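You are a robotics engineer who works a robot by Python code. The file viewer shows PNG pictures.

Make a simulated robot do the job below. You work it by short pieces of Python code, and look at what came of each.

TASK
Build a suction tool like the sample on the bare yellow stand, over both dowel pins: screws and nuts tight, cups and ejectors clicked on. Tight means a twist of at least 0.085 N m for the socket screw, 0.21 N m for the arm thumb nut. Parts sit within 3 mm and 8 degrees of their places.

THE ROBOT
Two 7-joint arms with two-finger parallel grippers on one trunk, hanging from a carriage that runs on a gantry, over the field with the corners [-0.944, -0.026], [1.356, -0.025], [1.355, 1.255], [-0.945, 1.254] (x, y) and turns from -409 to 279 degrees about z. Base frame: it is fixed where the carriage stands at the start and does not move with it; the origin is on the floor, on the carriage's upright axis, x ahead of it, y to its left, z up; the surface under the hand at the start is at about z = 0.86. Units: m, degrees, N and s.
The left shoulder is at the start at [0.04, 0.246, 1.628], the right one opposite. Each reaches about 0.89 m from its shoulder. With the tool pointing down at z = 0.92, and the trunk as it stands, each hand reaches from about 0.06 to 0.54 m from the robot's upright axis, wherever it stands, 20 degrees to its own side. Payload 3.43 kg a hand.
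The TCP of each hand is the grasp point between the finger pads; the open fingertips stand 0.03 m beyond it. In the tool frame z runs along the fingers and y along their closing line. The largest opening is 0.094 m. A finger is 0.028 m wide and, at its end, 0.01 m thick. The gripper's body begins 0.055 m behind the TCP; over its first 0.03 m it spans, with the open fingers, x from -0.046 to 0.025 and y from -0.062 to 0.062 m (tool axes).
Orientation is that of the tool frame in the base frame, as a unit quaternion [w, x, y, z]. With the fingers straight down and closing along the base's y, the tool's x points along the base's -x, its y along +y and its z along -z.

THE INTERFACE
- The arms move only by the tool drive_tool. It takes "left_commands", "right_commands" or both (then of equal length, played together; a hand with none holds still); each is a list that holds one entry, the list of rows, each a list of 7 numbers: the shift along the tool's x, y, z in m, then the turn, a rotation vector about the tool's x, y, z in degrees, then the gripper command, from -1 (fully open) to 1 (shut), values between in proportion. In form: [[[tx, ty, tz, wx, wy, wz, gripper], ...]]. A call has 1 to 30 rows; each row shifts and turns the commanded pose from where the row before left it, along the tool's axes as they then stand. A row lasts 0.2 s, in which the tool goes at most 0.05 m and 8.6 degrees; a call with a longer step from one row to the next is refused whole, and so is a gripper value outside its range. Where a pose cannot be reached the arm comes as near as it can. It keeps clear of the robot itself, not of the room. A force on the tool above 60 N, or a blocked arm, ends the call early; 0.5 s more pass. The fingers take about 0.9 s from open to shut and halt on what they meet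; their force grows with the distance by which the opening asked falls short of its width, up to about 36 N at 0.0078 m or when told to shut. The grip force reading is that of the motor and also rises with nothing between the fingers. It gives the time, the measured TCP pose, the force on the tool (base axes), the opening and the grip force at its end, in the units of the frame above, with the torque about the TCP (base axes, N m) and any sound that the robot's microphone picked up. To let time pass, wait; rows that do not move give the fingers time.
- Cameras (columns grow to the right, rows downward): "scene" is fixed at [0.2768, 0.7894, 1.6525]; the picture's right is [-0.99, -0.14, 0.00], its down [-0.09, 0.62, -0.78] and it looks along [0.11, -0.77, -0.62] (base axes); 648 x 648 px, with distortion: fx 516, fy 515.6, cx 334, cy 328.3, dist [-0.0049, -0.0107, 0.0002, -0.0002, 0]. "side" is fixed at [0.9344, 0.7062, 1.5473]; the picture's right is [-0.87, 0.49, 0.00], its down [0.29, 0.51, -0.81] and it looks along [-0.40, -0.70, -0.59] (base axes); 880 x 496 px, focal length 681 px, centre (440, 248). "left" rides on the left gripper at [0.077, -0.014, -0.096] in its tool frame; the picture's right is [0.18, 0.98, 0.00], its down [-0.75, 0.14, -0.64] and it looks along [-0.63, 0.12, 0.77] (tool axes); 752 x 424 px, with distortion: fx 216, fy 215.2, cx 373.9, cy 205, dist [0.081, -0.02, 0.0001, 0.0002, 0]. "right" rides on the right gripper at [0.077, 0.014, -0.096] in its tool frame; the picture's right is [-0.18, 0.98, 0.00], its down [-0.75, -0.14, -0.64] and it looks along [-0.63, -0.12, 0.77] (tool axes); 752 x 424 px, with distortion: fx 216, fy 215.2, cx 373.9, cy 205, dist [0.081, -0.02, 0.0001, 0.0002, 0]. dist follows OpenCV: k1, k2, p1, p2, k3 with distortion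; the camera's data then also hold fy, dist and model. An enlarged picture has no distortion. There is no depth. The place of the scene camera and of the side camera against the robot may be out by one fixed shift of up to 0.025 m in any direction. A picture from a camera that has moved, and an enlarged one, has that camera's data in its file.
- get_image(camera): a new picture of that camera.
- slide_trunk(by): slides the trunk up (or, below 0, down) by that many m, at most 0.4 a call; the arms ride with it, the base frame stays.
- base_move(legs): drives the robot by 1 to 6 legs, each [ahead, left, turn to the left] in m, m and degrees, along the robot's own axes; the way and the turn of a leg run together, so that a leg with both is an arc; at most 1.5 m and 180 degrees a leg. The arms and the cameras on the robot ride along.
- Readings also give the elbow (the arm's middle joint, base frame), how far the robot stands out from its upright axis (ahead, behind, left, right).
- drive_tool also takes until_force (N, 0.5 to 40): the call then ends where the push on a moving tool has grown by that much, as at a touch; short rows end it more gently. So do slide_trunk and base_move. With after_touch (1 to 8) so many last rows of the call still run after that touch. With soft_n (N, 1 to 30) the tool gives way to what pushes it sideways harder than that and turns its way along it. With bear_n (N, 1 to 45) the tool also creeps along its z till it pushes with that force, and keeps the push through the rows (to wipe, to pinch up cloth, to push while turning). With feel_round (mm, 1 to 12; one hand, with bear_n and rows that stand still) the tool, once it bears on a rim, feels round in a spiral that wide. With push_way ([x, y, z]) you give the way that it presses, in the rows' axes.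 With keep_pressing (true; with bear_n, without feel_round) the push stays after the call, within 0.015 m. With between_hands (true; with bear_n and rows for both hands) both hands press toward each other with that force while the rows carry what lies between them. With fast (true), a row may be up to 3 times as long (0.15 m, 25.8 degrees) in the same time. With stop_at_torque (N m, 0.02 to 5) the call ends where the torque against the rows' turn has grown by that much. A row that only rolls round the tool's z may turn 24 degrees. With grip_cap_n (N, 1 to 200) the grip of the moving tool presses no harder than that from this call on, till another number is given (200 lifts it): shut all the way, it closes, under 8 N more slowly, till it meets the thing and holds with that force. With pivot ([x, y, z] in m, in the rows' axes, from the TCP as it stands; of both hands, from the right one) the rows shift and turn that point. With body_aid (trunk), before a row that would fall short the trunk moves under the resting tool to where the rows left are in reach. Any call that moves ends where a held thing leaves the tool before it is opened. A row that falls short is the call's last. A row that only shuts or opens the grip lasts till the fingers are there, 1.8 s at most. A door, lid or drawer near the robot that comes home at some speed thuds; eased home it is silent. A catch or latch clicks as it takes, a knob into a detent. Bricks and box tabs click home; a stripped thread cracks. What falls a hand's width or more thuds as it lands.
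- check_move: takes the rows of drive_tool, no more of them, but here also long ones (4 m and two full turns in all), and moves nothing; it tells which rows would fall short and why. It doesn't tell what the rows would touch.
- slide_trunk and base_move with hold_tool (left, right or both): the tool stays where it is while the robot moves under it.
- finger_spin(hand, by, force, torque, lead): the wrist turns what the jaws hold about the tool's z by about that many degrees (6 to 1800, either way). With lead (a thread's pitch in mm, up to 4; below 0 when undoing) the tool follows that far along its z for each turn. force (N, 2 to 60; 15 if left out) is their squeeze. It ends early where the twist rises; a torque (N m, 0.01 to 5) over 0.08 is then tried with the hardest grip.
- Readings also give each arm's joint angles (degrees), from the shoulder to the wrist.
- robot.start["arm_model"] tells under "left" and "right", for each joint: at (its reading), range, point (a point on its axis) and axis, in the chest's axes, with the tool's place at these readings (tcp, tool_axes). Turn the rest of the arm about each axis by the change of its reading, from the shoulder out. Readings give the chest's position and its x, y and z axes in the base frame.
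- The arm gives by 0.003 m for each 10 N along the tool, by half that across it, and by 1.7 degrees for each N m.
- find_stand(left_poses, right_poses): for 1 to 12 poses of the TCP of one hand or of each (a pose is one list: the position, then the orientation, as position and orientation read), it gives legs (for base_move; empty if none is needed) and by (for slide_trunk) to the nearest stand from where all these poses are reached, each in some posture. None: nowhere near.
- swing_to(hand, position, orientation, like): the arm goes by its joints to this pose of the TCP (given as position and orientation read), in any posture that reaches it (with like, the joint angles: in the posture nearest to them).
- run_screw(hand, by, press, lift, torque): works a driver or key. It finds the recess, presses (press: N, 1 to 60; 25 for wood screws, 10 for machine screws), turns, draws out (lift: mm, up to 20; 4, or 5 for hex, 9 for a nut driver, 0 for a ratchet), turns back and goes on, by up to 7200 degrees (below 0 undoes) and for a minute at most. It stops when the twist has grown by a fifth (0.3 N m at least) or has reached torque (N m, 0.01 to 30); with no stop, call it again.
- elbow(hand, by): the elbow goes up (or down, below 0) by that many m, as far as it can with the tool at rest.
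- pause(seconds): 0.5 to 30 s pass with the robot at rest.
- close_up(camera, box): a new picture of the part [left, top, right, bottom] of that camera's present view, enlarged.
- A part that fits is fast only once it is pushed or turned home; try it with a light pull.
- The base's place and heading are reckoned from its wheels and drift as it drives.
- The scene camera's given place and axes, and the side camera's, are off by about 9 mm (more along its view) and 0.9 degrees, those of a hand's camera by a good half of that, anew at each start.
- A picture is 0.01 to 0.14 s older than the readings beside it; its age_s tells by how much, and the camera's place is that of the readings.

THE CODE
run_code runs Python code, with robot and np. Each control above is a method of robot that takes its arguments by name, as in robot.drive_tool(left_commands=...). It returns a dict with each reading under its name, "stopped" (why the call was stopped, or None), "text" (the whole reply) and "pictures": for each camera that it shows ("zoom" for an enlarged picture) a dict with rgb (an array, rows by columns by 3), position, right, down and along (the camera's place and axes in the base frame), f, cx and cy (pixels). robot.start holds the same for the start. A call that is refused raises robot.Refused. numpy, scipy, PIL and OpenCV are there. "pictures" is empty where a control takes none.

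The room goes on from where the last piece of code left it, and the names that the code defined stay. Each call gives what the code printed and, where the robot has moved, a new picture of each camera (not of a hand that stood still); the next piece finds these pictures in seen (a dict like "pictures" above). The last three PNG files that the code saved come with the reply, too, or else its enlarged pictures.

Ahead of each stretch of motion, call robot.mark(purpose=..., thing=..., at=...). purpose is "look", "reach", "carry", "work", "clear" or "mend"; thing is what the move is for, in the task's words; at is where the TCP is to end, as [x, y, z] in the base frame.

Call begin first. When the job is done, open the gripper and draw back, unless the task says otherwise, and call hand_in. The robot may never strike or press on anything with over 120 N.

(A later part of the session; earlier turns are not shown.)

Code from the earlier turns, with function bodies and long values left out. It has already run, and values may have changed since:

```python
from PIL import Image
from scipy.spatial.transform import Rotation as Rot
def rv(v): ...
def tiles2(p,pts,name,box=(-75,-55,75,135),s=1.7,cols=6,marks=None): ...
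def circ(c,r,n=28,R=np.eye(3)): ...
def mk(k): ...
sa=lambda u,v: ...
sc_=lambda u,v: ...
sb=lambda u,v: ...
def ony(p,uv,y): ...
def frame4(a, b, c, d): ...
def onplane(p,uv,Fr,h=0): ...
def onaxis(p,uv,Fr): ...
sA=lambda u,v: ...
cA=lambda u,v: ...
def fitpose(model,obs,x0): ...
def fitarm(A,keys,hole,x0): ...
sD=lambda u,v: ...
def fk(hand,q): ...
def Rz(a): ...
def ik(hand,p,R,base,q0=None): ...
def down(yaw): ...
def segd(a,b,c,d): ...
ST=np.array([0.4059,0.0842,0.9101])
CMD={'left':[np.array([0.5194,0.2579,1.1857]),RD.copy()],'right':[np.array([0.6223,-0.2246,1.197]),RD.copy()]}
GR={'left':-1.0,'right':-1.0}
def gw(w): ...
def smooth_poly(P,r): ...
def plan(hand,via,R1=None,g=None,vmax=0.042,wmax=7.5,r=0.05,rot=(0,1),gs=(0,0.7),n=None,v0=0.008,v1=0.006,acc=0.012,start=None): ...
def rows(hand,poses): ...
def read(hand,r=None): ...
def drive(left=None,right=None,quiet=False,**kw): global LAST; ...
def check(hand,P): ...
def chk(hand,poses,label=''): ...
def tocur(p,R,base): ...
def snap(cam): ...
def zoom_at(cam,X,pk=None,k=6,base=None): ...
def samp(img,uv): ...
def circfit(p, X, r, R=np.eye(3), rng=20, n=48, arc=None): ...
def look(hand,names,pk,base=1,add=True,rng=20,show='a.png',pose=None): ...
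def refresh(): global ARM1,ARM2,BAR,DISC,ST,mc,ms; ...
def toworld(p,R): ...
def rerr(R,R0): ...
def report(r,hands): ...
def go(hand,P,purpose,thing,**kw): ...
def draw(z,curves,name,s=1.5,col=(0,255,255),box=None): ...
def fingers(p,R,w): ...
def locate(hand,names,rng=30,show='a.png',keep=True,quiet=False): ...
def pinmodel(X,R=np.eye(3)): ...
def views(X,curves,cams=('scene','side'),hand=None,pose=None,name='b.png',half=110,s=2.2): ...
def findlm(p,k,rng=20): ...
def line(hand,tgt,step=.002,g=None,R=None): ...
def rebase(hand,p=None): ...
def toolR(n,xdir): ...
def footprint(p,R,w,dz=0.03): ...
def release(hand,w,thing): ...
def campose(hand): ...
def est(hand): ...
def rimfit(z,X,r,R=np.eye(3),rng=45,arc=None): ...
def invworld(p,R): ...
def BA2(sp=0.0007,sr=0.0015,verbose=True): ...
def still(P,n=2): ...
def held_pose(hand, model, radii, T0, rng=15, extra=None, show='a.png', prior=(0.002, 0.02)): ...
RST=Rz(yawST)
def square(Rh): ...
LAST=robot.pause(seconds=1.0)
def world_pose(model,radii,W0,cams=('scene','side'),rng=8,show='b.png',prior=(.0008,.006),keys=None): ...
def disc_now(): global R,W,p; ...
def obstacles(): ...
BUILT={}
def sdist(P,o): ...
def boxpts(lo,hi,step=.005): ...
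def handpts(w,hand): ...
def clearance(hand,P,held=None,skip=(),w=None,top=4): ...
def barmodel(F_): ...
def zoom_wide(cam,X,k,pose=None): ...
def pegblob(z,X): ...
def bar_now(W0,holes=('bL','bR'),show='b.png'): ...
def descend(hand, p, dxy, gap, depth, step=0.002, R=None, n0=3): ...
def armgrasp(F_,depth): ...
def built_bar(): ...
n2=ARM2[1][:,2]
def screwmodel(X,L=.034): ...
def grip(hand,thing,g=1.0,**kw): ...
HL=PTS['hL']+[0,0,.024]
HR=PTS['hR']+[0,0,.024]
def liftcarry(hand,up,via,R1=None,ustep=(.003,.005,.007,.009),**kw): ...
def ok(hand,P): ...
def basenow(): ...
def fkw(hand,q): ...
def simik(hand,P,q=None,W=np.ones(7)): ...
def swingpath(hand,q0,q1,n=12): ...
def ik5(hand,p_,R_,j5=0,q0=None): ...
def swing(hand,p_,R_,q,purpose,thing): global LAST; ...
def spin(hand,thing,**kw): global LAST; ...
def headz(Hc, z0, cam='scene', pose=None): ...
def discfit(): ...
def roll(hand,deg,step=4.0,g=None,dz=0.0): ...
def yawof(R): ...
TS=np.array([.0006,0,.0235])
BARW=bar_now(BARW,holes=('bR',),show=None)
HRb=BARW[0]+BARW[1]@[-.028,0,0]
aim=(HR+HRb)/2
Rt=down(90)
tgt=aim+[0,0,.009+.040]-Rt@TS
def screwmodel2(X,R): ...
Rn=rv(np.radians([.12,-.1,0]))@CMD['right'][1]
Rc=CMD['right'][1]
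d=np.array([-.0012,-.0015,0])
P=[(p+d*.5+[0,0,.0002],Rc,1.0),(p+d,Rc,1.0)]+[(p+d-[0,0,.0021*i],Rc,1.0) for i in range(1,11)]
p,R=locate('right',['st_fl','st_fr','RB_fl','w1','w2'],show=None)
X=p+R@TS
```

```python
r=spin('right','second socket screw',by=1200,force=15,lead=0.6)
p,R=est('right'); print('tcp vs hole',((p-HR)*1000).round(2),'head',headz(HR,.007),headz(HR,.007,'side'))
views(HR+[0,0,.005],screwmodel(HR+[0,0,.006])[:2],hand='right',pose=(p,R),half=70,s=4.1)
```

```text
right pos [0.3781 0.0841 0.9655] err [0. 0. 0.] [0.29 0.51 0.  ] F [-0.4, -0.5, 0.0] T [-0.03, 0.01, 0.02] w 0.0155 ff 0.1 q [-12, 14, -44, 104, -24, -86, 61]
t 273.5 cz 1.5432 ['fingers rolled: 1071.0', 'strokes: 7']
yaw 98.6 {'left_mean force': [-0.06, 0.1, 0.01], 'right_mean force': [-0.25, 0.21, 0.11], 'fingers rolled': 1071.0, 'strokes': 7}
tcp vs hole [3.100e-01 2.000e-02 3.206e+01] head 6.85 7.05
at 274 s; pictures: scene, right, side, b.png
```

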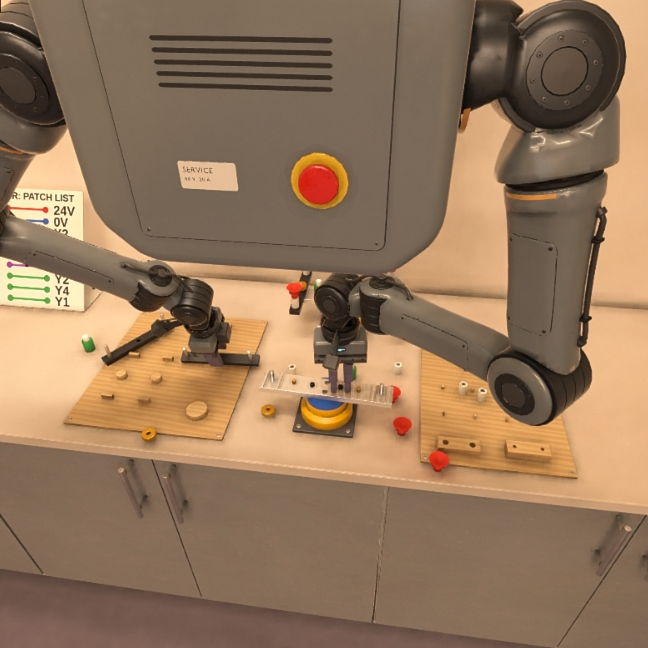

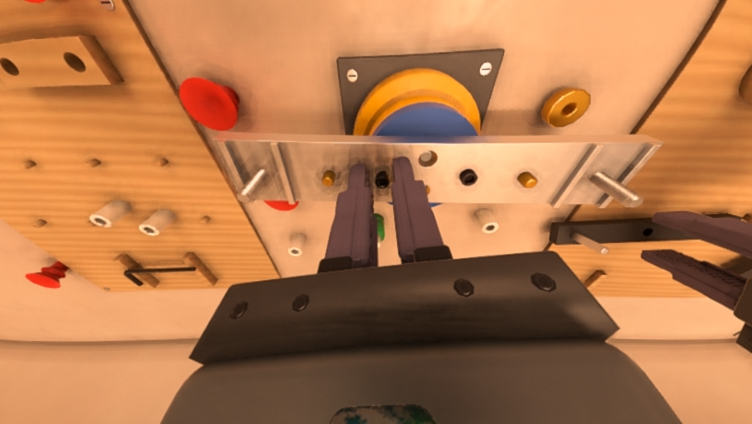

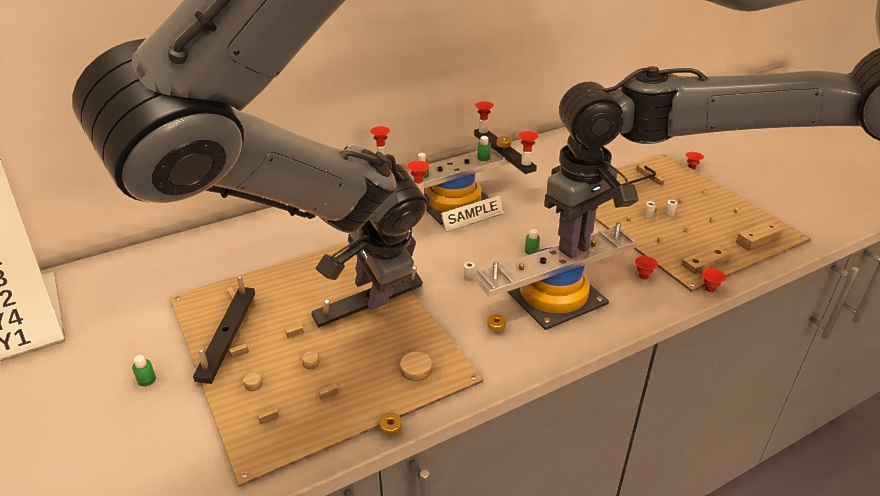

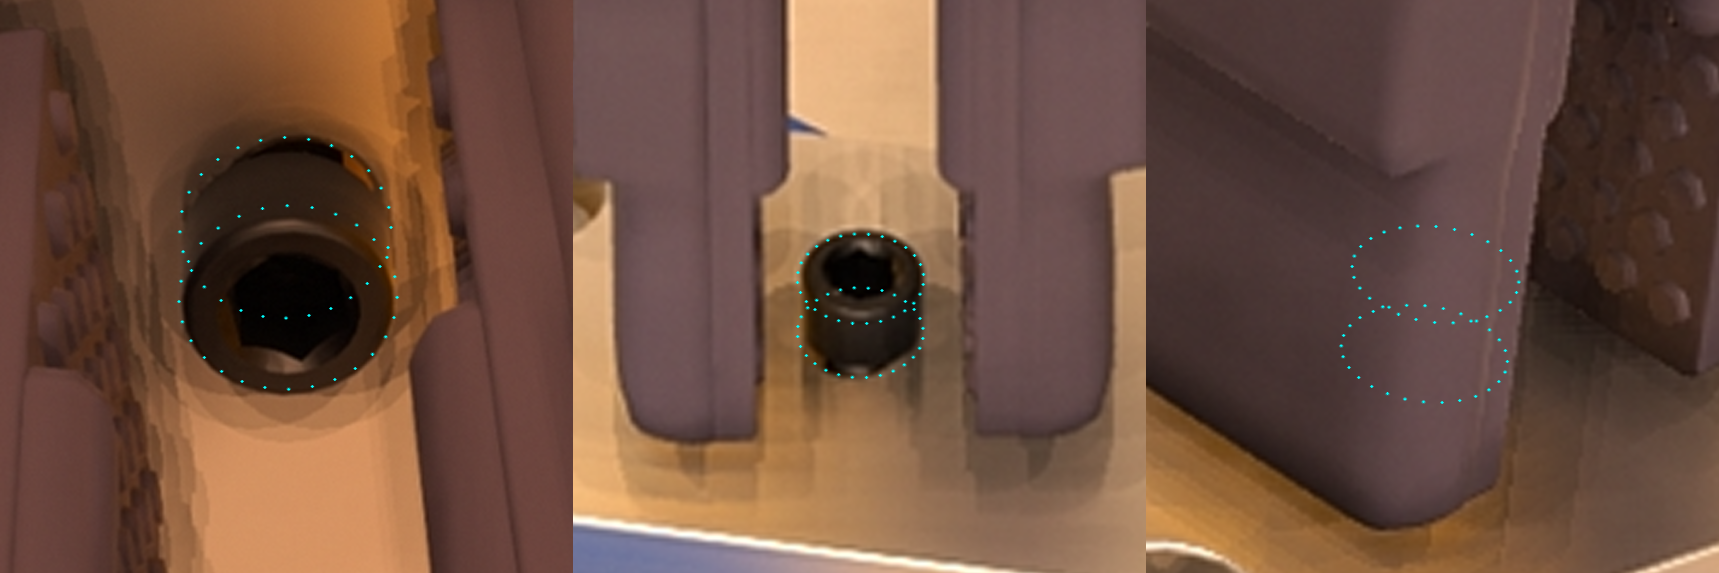

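```python
BARW=bar_now(BARW,holes=()); discfit()
print('first head',headz(HL,.0065),headz(HL,.0065,'side'))
```

```text
res [ 0.  -0.3 -0.  -0.5  0.2  0.2  0.1  0.3] 
bar vs stand [ 0.49 -0.13 23.63] [ 0.    0.04 -2.38]
disc dx dy dr [-0.1   0.11 -0.15] [-0.  -0.1  0.   0.  -0.1 -0.1 -0.2  0.1 -0.1 -0.1 -0.1 -0.3  0.5 -2.2
  1.1  0.   0.1  0.  -0.5 -0.   0.1  0.   0.   0.1  0.1 -0.   0.1  0.1
  0.1]
first head 6.05 5.95
at 274 s; pictures: b.png
```

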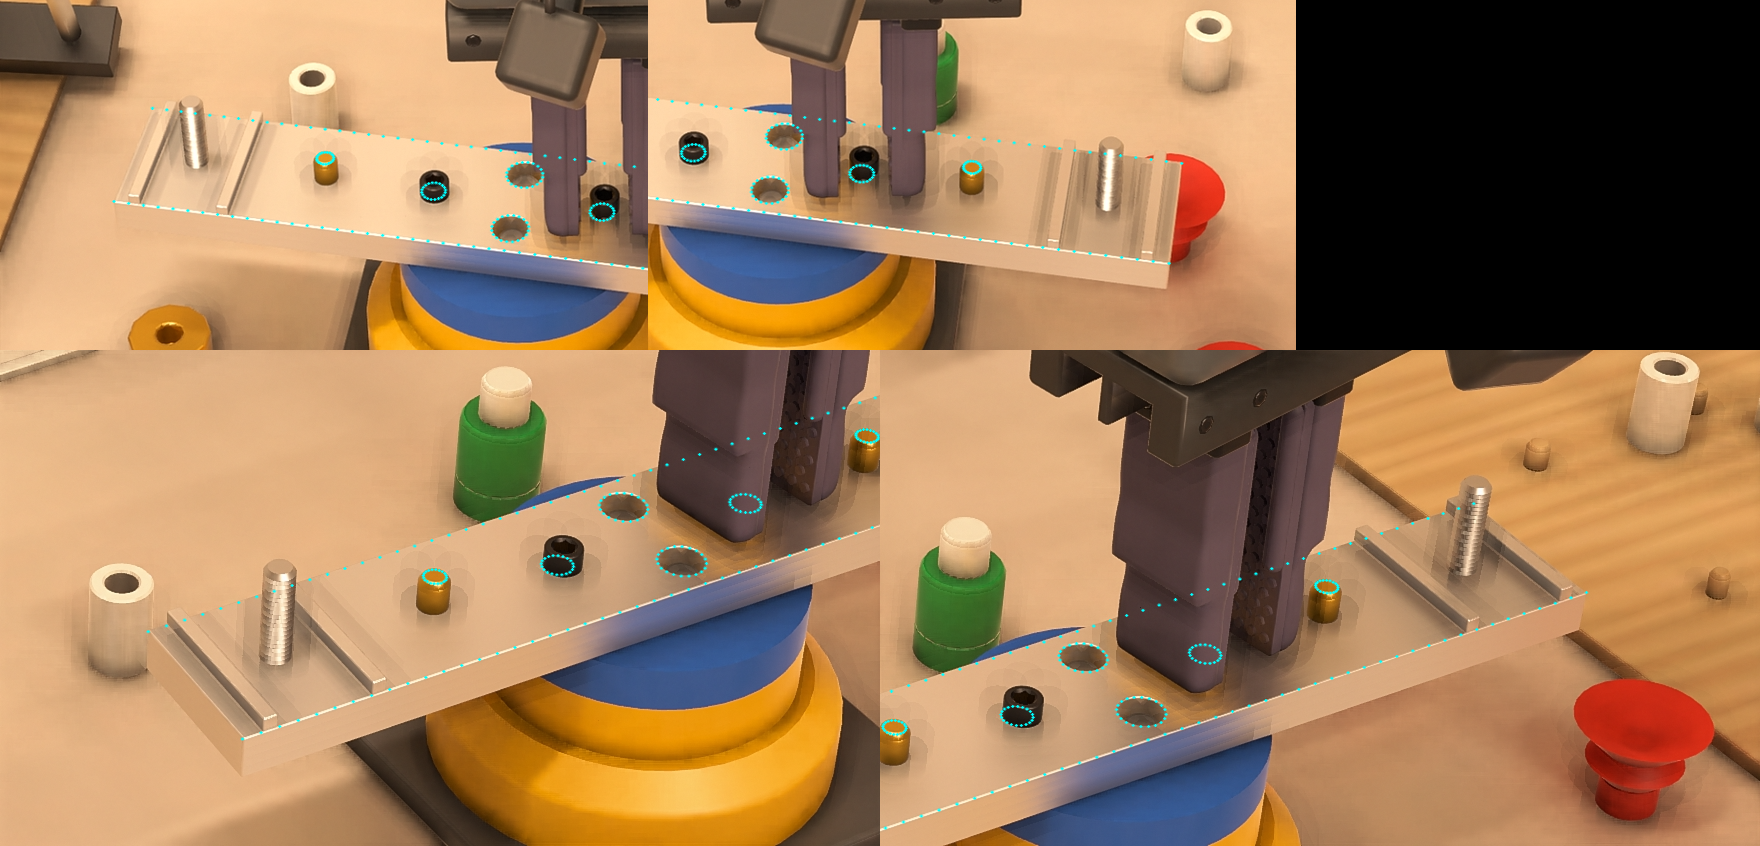

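```python
built_bar(); BUILT['screw2']=('c',HR+[0,0,.007],.005,.007)
CMD['right']=[p.copy(),R.copy()]
pl,Rl=est('left'); CMD['left']=[pl,Rl]; LEFT_WAIT=(pl.copy(),Rl.copy())
tilt=np.radians(20); nl=np.array([np.sin(tilt),0,np.cos(tilt)]); Rs=toolR(nl,[1,0,0])
tip=np.array([ST[0]+.113,ST[1]-.002,BARW[0][2]-.008]); ps=tip+nl*.03
P=plan('left',[pl+n2*.06,ps+nl*.06,ps+nl*.02,ps],Rs,g=gw(.064),rot=(.1,.75),gs=(.1,.6),r=.04,v1=.003,acc=.008)
Q=simik('left',P); print(Q[-1].round(0)); c=clearance('left',P,top=5); good=ok('left',P)
if c>.003 and good:
    r=go('left',P,'mend','aluminium bar')
    pl,Rl=est('left'); print('tip vs plan',((pl+Rl[:,2]*.03-tip)*1000).round(1))
    views(tip,fingers(pl,Rl,LAST['left_grip_width'])+barmodel(BARW)[:2],hand='left',pose=(pl,Rl),half=150,s=1.9)
```

```text
[ 12.  45. -68. 108. -41. -38.  22.]
10 rows; clearance mm: [('mybar', np.float64(5.5), 8), ('arm2', np.float64(19.3), 0), ('LB', np.float64(22.9), 0), ('stud1', np.float64(25.4), 7), ('table', np.float64(28.9), 0)]
10 every row is in reach
left pos [0.5302 0.0833 0.9534] err [0.8 1.6 0.2] [ 0.11 -0.3   0.06] F [-1.2, -0.2, 0.5] T [0.02, 0.01, 0.02] w 0.064 ff 0.1 q [12, 45, -68, 108, -41, -38, 22]
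t 275.9 cz 1.5437 []
tip vs plan [-0.3  1.4  0.6]
at 276 s; pictures: scene, left, side, b.png
```

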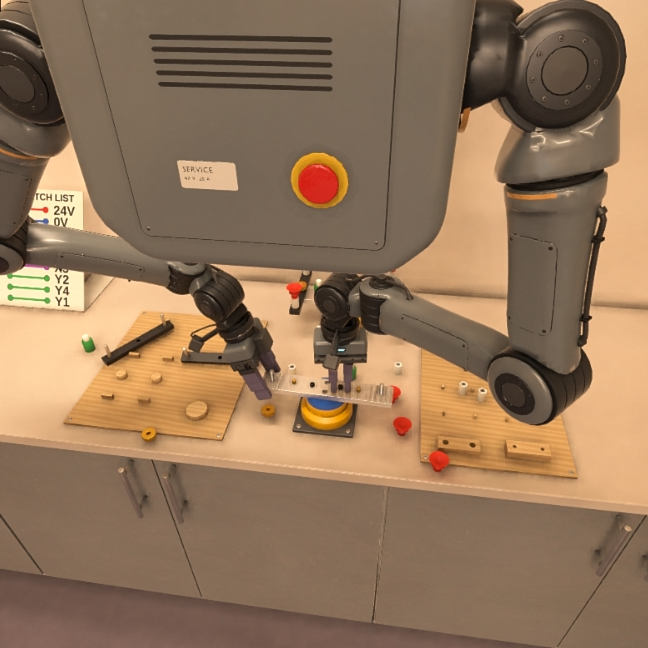

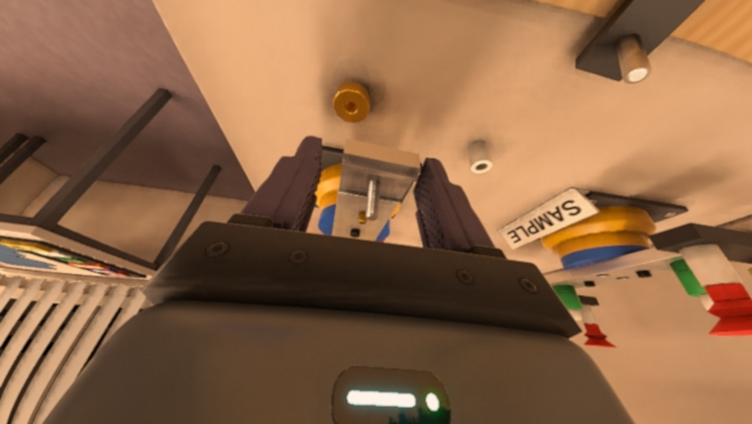

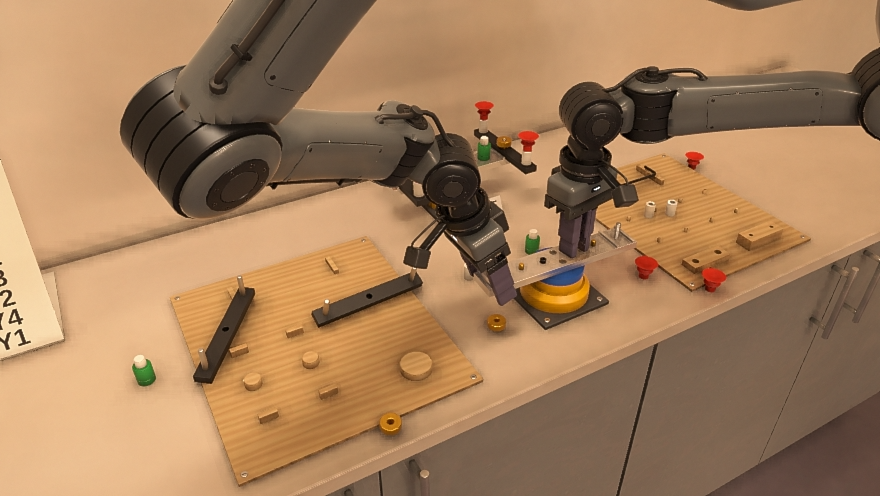

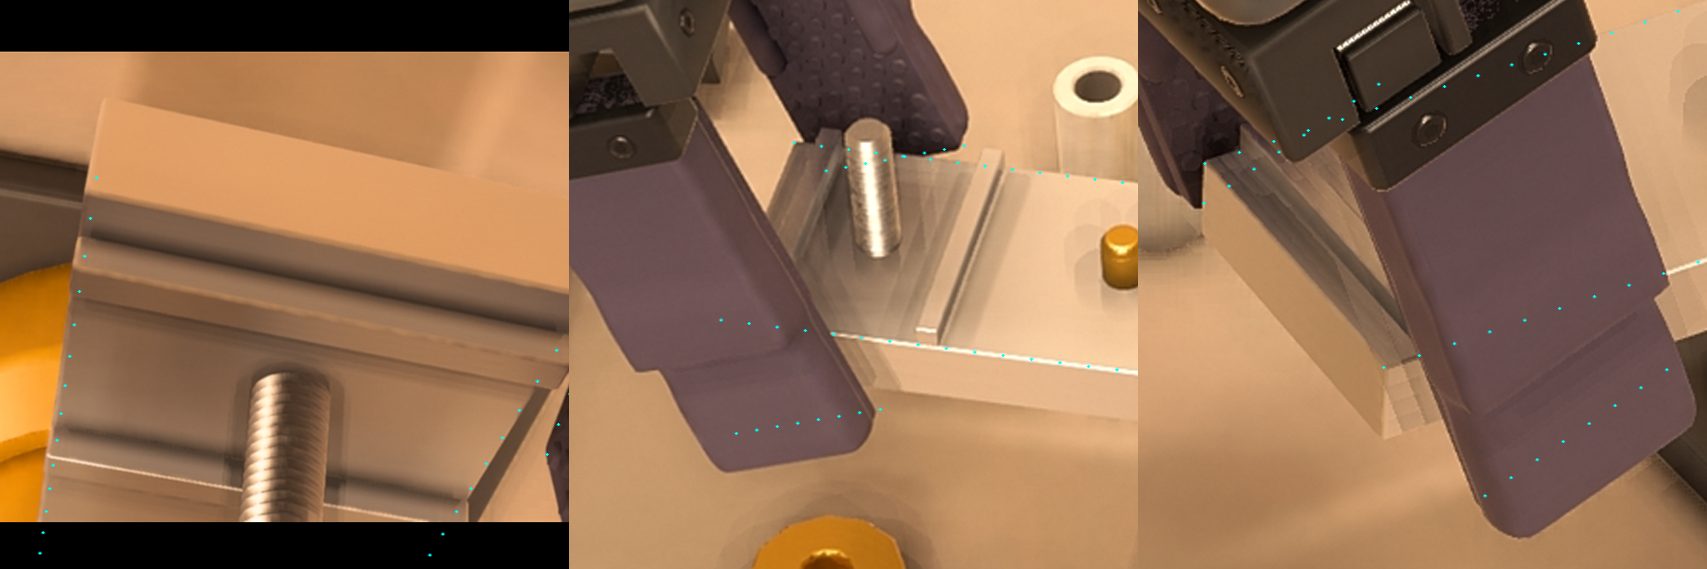

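```python
c,Rc=CMD['left']; tg=c+[0,.0004,0]
r=go('left',[(tg,Rc,gw(.058)),(tg,Rc,gw(.052)),(tg,Rc,gw(.0455))],'mend','aluminium bar')
BARW=bar_now((BARW[0],RST),holes=()); built_bar()
```

```text
left pos [0.5302 0.0833 0.9534] err [0.8 1.2 0.2] [ 0.19 -0.19 -0.19] F [0.1, -0.4, 0.0] T [0.01, -0.04, -0.02] w 0.0458 ff 35.9 q [12, 45, -68, 108, -41, -38, 22]
t 278.3 cz 1.5437 []
res [ 0.2 -0.2 -0.2 -0.3  0.1  0.1  0.   0.2] 
bar vs stand [ 0.3   0.17 23.62] [-0.    0.05 -0.56]
at 278 s; pictures: scene, left, side, b.png
```

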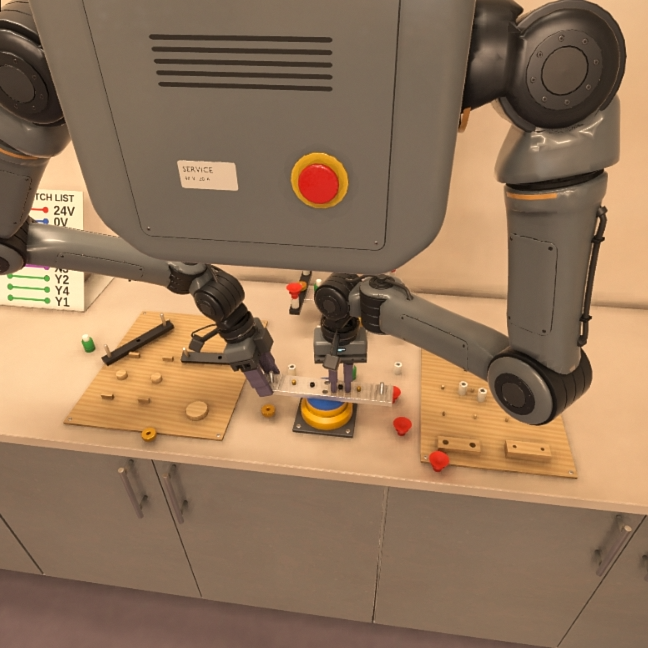

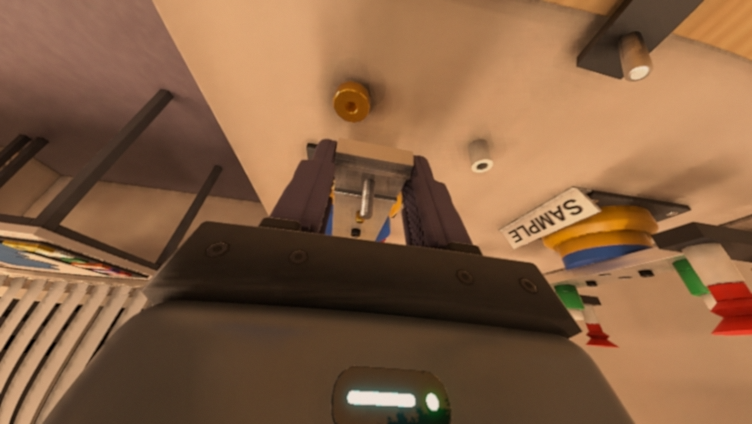

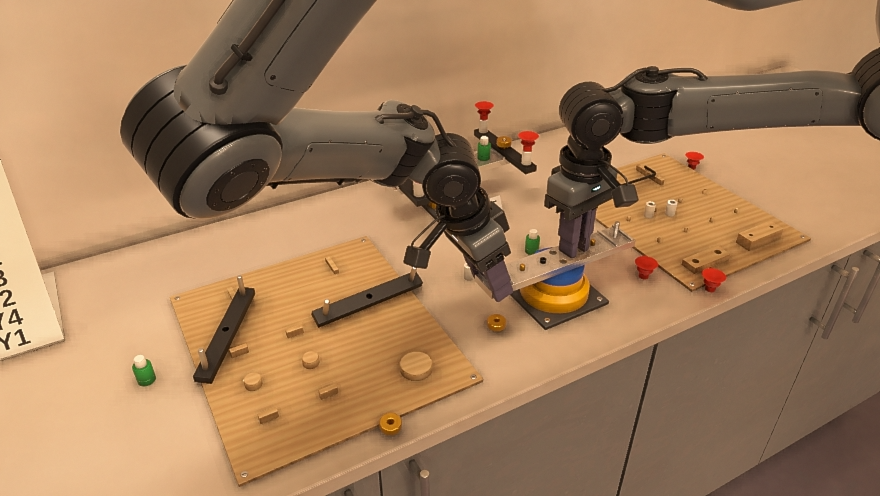

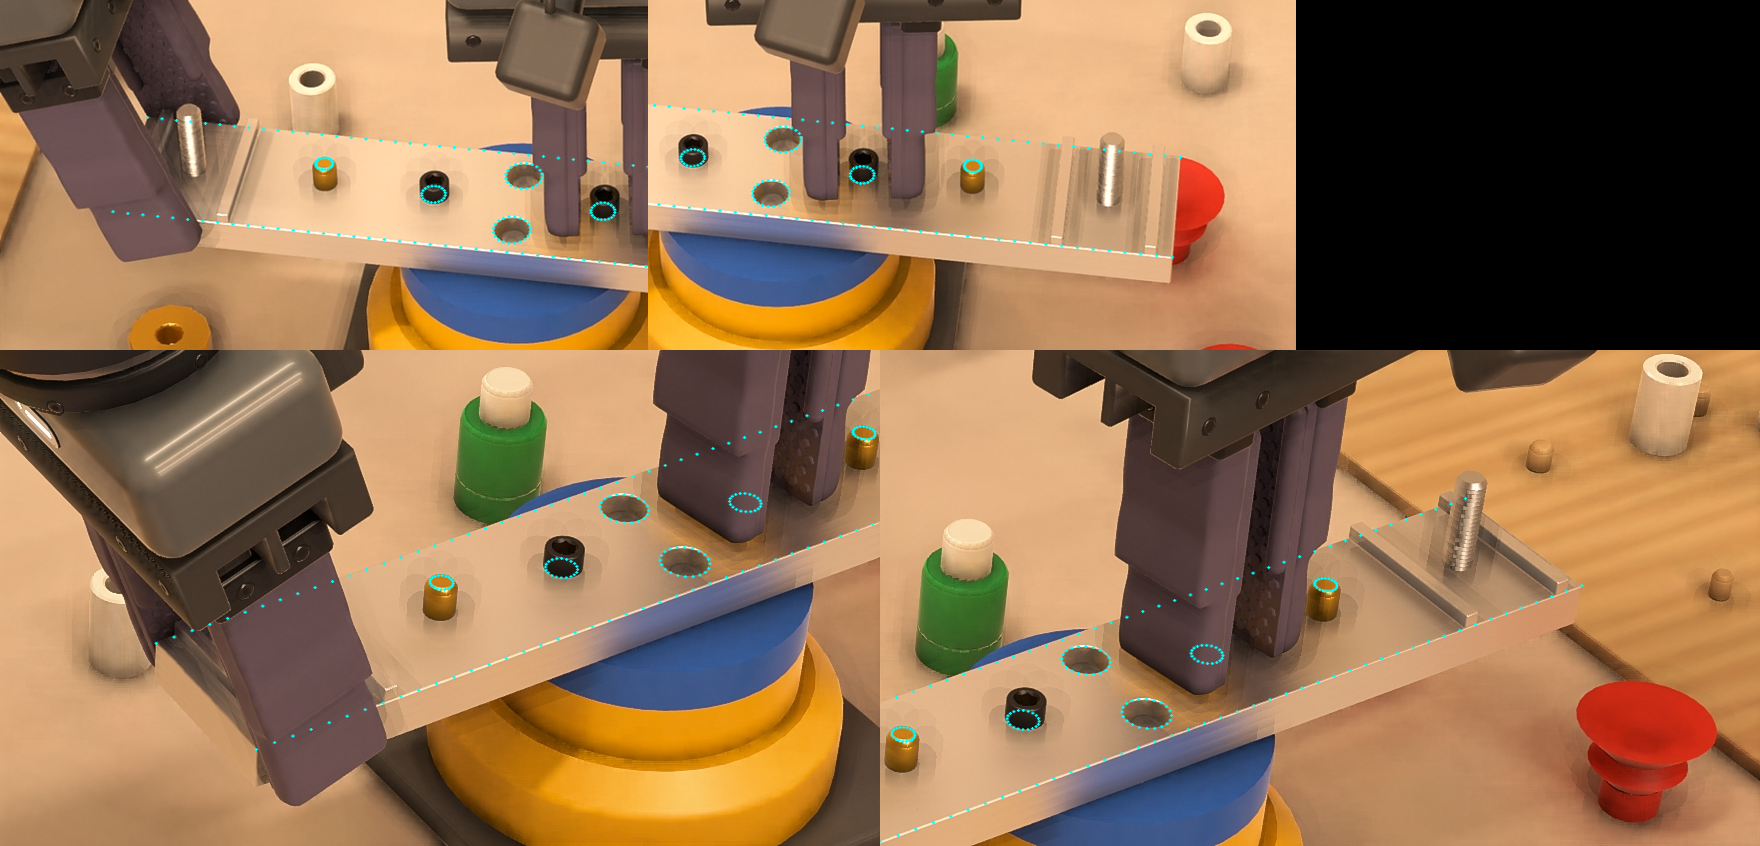

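```python
c,Rc=CMD['left']
r=go('left',line('left',c+[-.0001,.0009,0],.0005,R=Rz(.45)@Rc),'mend','aluminium bar')
BARW=bar_now(BARW,holes=(),show=None); built_bar(); Image.new('RGB',(8,8)).save('a.png')
```

```text
left pos [0.5299 0.0838 0.9545] err [0.6 0.8 1.3] [ 0.13 -0.08 -0.28] F [-0.8, 0.5, 1.9] T [0.0, 0.08, -0.06] w 0.0458 ff 35.6 q [12, 45, -68, 108, -41, -38, 22]
t 278.9 cz 1.5437 []
res [ 0.2 -0.3 -0.2 -0.3  0.1  0.2  0.1  0.2] 
bar vs stand [ 0.28  0.1  23.68] [-0.    0.08 -0.21]
at 279 s; pictures: scene, side, a.png
```

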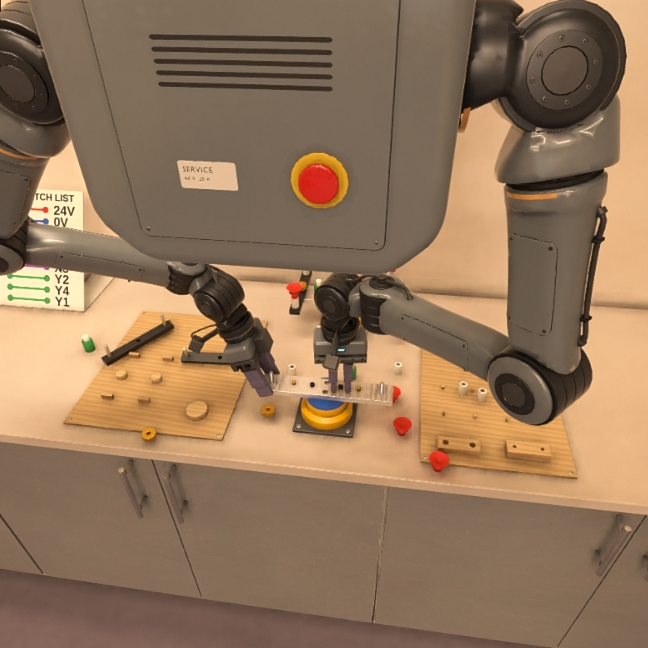

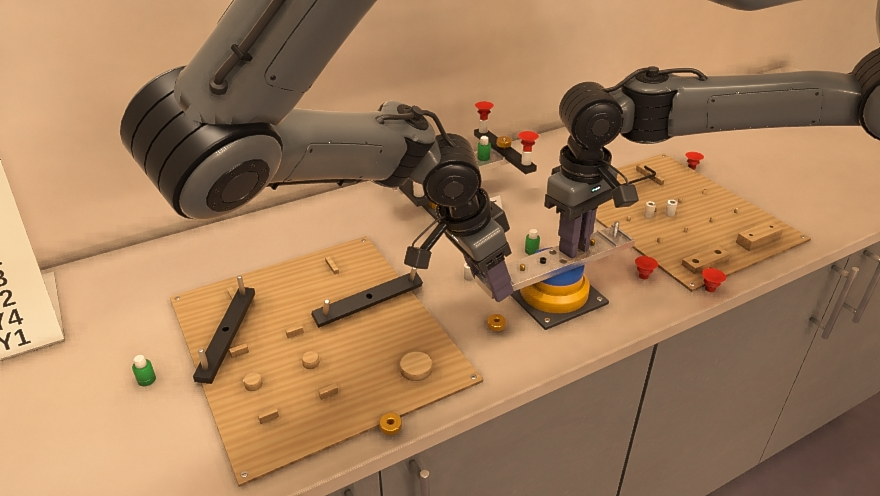

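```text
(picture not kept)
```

```python
def turnto(hand,yaw,step=22,g=None,p1=None,level=True):
    p,R=CMD[hand]; y0=yawof(R); d=(yaw-y0+180)%360-180; n=max(1,int(np.ceil(abs(d)/step))); g=GR[hand] if g is None else g; p1=p if p1 is None else p1
    E=Rot.from_matrix(R@down(y0).T).as_rotvec()
    return [(p+(p1-p)*i/n,rv(E*(1-i/n) if level else E)@down(y0+d*i/n),g) for i in range(1,n+1)]
def stroke(hand,thing,y_from,y_to,wopen,step,torque,p1=None,reopen=True,backstep=22):
    robot.mark(purpose='work',thing=thing,at=[round(float(x),4) for x in CMD[hand][0]])
    P=[]
    if GR[hand]>gw(wopen)+.02: P+=[(CMD[hand][0],CMD[hand][1],gw(wopen))]
    B=turnto(hand,y_from,backstep,g=gw(wopen),p1=p1); P+=B+[B[-1],(B[-1][0],B[-1][1],1.0)]
    r=drive(**{hand:P},quiet=True)
    if r['stopped']: return r
    print('  gripped: F',r[hand+'_wrist_force'],'T',r[hand+'_torque'],'w',r[hand+'_grip_width'])
    r=drive(**{hand:turnto(hand,y_to,step,level=False)},stop_at_torque=torque)
    if r['stopped']:
        y=yawof(toworld(*read(hand))[1]); CMD[hand][1]=down(y); print('  yaw',round(y,1))
    return r
CMD['right'][1]=rv(np.radians([.2,.35,0]))@down(yawof(CMD['right'][1]))
B=turnto('right',180,8); print(simik('right',B)[-1].round(0)); ok('right',B)
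# first back stroke also levels the hand, so it keeps to plain rows
r=stroke('right','second socket screw',180,52,.018,16,.12,backstep=8.4)
if not r['stopped']: r=stroke('right','second socket screw',180,52,.018,16,.12)
p,R=est('right'); print('tcp vs hole',((p-HR)*1000).round(2))
BARW=bar_now(BARW,holes=(),show=None)
views(HR+[0,0,.005],screwmodel(HR+[0,0,.006])[:2],hand='right',pose=(p,R),half=70,s=4.1)
```

```text
[ -6.  12. -41. 100. -63. -84.  16.]
11 every row is in reach
  gripped: F [0.1, 0.9, -0.2] T [-0.02, -0.02, 0.02] w 0.0089
right pos [0.3783 0.0839 0.9658] err [-0.2  0.3  0.4] [-0.1   0.21  0.03] F [0.6, 0.8, 1.0] T [0.0, -0.02, 0.01] w 0.0084 ff 35.9 q [-12, 15, -49, 105, 4, -86, 85]
t 284.2 cz 1.5437 []
  gripped: F [0.3, -0.9, 0.8] T [-0.03, -0.03, 0.0] w 0.0092
right pos [0.3783 0.0851 0.9645] err [-0.2  1.5 -0.9] [-0.1   0.21  0.03] F [0.6, -1.0, -2.6] T [0.04, -0.01, -0.02] w 0.009 ff 35.8 q [-12, 15, -50, 105, 4, -86, 86]
t 289.8 cz 1.5435 []
tcp vs hole [-0.06  0.27 30.95]
res [ 0.2 -0.4 -0.2 -0.5  0.1  0.2  0.1  0.3] 
bar vs stand [ 1.12 -0.25 23.74] [-0.    0.24 -0.03]
at 290 s; pictures: scene, right, side, b.png
```

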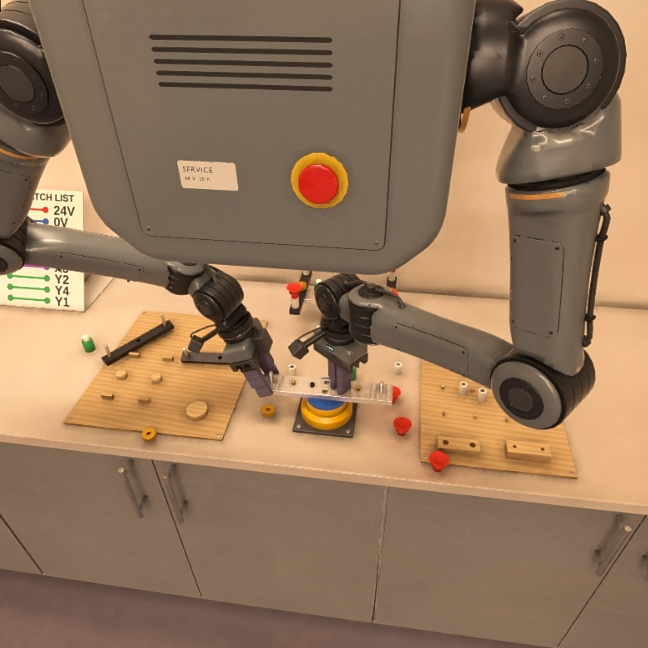

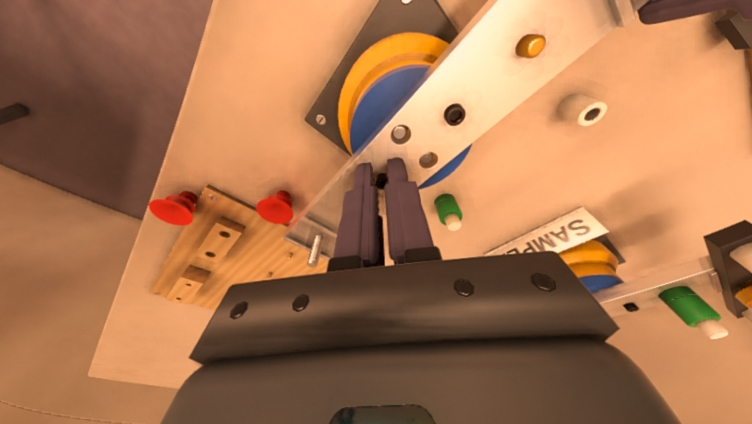

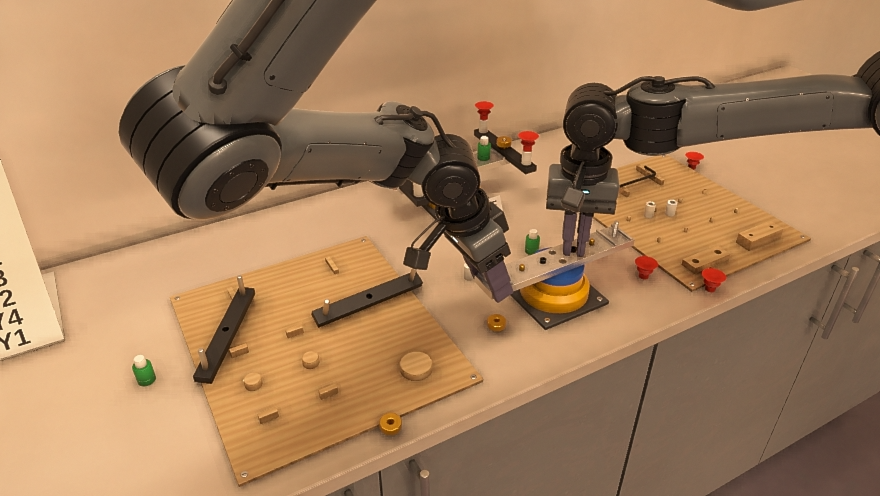

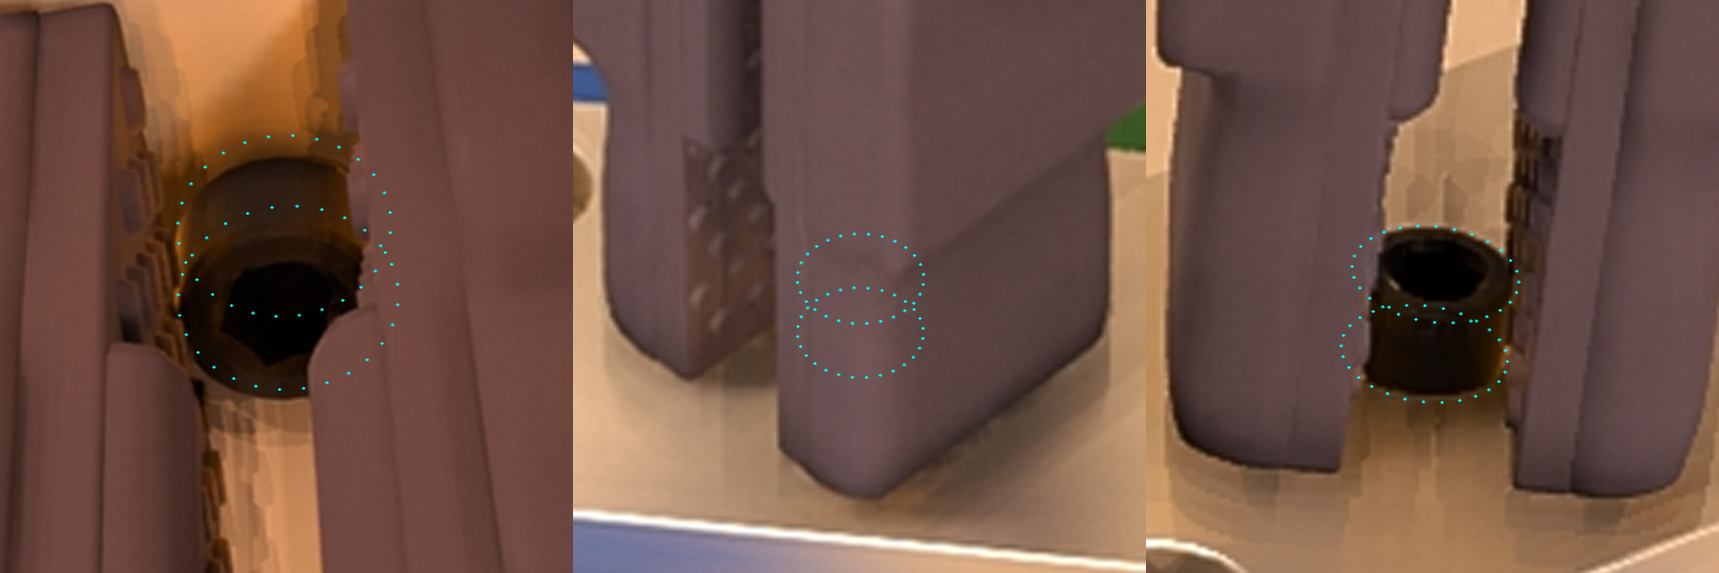

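```python
report(LAST,['left','right']); print(LAST['left_joint angles'],LAST['chest position'],LAST['chest axes'],LAST['robot x, y, heading'])
print('heads',headz(HR,.0065,'side'),headz(HL,.0065),headz(HL,.0065,'side'))
BARW=bar_now(BARW,holes=())
```

```text
left pos [0.5307 0.0836 0.9535] err [1.4 0.6 0.3] [ 0.06  0.04 -0.03] F [-1.5, -0.4, 3.5] T [0.04, 0.14, -0.02] w 0.0458 ff 35.3 q [12, 45, -68, 108, -41, -38, 22]
right pos [0.3783 0.0851 0.9645] err [-0.2  1.5 -0.9] [-0.1   0.21  0.03] F [0.6, -1.0, -2.6] T [0.04, -0.01, -0.02] w 0.009 ff 35.8 q [-12, 15, -50, 105, 4, -86, 86]
t 289.8 cz 1.5435 []
[11.8, 45.4, -67.9, 108.0, -41.0, -38.1, 22.2] [0.4141, 0.3018, 1.5435] [[-0.0011, -1.0, 0.0], [1.0, -0.0011, 0.0001], [-0.0001, 0.0, 1.0]] [0.4127, 0.3014, -89.8]
heads 6.1 6.05 5.95
res [ 0.1 -0.3 -0.1 -0.4  0.1  0.2  0.1  0.3] 
bar vs stand [ 1.14 -0.23 23.77] [-0.    0.24 -0.02]
at 290 s; pictures: b.png
```

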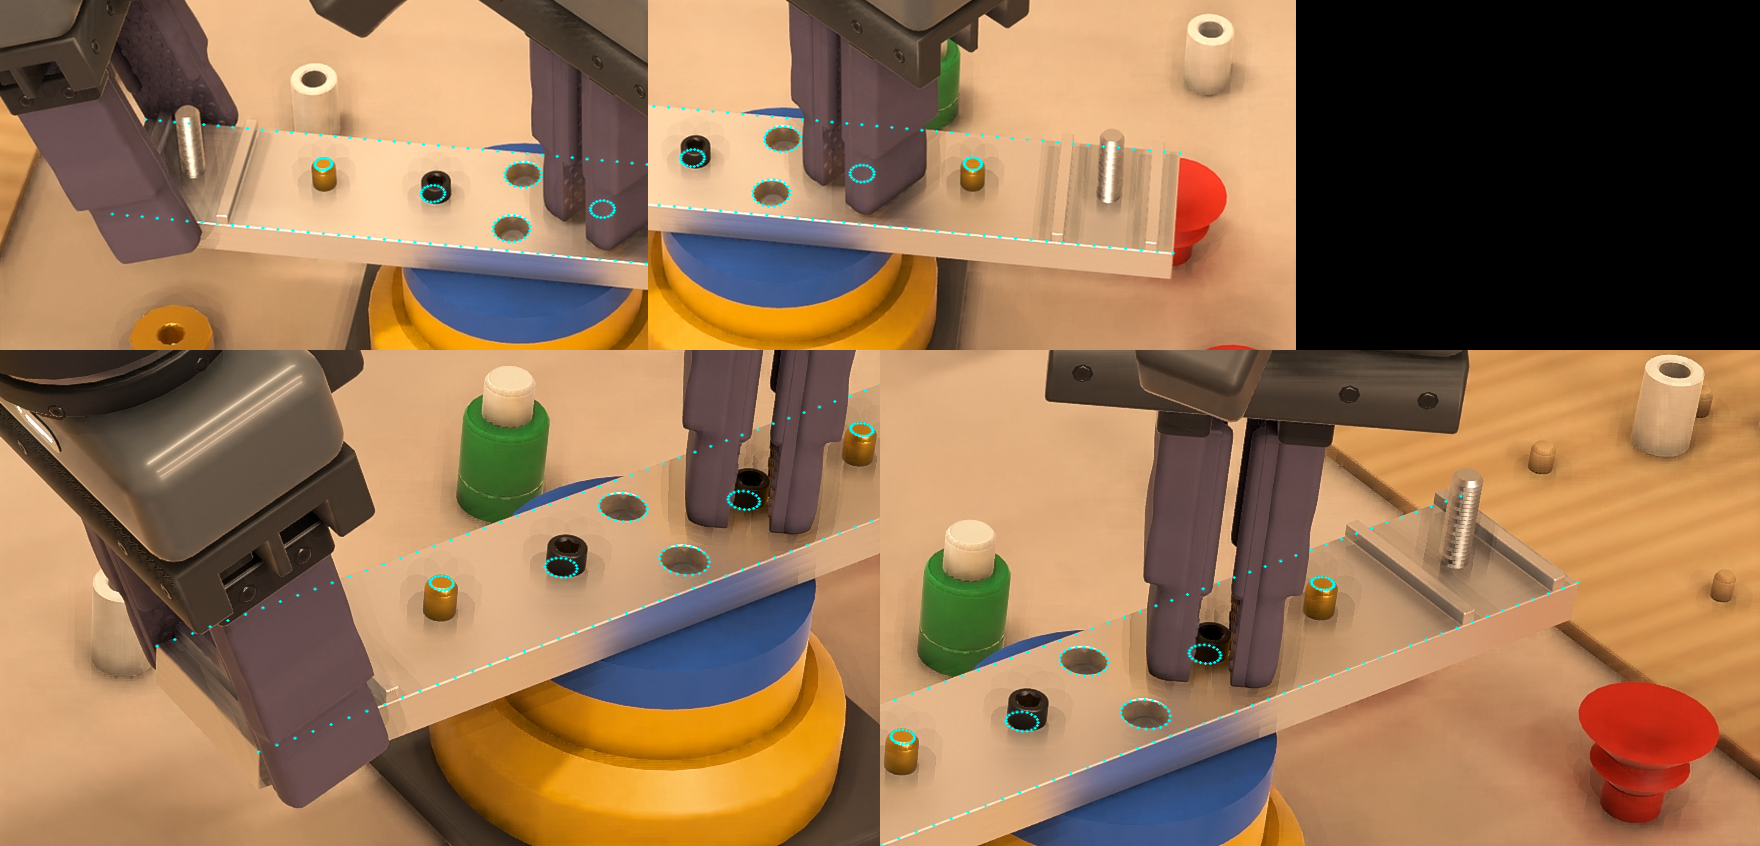

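```python
def report(r,hands):
    if r['stopped']: print('STOPPED:',r['stopped'][:150])
    for h in hands:
        p,R=toworld(*read(h,r))
        print(h,'pos',p.round(4),'err',((p-CMD[h][0])*1000).round(1),rerr(R,CMD[h][1]),'F',r.get(h+'_mean force',r[h+'_wrist_force']),'T',r[h+'_torque'],'w',r[h+'_grip_width'],'ff',r[h+'_finger_force'],'q',np.round(r[h+'_joint angles']).astype(int).tolist())
    ex=[l for l in r['text'].split('\n') if not l.startswith(('left_','right_','time_s','trunk travel','robot x','stands out','chest ','left joints','right joints','stopped in'))]
    print('t',r['time_s'],'chest',((np.array(r['chest position'])-[.4134,.3024,1.5432])*1000).round(1),ex)
c,Rc=CMD['left']
r=go('left',still(line('left',c+[-.0009,.0001,.0009],.0007),1),'mend','aluminium bar')
BARW=bar_now(BARW,holes=(),show=None); built_bar(); Image.new('RGB',(8,8)).save('a.png')
```

```text
left pos [0.5302 0.0835 0.9538] err [ 1.8  0.4 -0.3] [ 0.17 -0.41 -0.05] F [2.2, -0.8, 2.7] T [0.05, 0.12, -0.02] w 0.0458 ff 36.1 q [12, 45, -68, 108, -41, -38, 22]
t 290.6 chest [ 0.8 -0.6  0.3] []
res [ 0.1 -0.3 -0.  -0.4  0.1  0.2  0.1  0.2] 
bar vs stand [ 0.83 -0.25 23.64] [-0.    0.04 -0.05]
at 291 s; pictures: scene, side, a.png
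```

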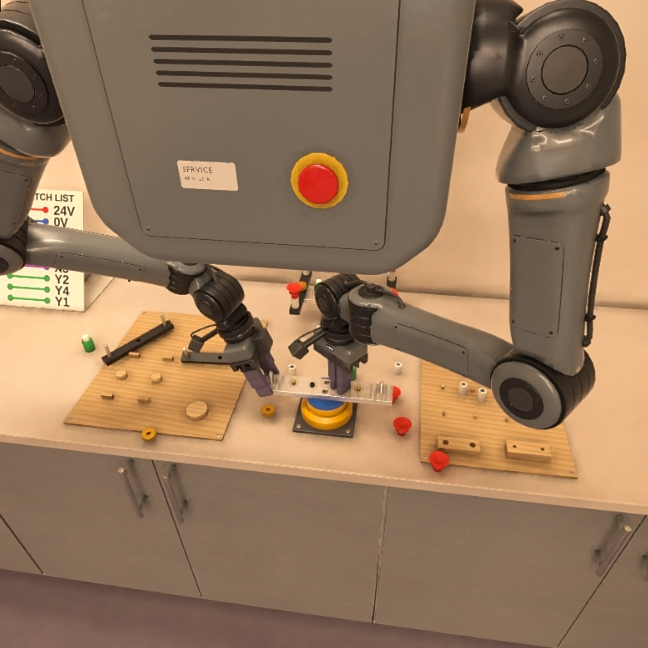

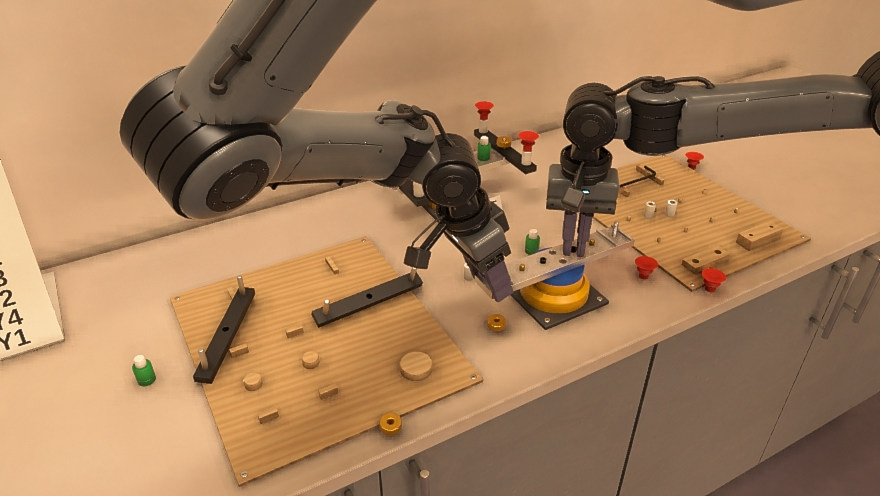

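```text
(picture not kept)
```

```python
r=stroke('right','second socket screw',180,52,.018,5,.16)
report(LAST,['left'])
p,R=est('right'); print('tcp vs hole',((p-HR)*1000).round(2))
BARW=bar_now(BARW,holes=(),show=None)
views(HR+[0,0,.005],screwmodel(HR+[0,0,.006])[:2],hand='right',pose=(p,R),half=70,s=4.1)
```

```text
gripped: F [-1.4, -1.8, 0.5] T [0.06, 0.02, -0.06] w 0.009
right pos [0.378  0.0842 0.9668] err [-0.5  0.6  1.4] [-0.05  0.36  0.29] F [-0.3, -0.3, 3.5] T [0.02, -0.02, 0.0] w 0.0085 ff 36.1 q [-12, 15, -49, 105, 3, -86, 86]
t 299.4 chest [-1.3 -0.4  0.4] []
left pos [0.5286 0.0828 0.9541] err [ 0.2 -0.3  0. ] [ 0.15 -0.19 -0.17] F [-0.5, -0.4, -0.3] T [0.22, -0.26, -0.05] w 0.0458 ff 35.9 q [12, 45, -68, 108, -41, -38, 22]
t 299.4 chest [-1.3 -0.4  0.4] []
tcp vs hole [-0.13  0.31 33.34]
res [ 0.1 -0.3 -0.1 -0.6  0.1  0.2  0.2  0.4] 
bar vs stand [-0.81 -0.53 23.62] [-0.   -0.02  0.03]
at 299 s; pictures: scene, side, b.png
```

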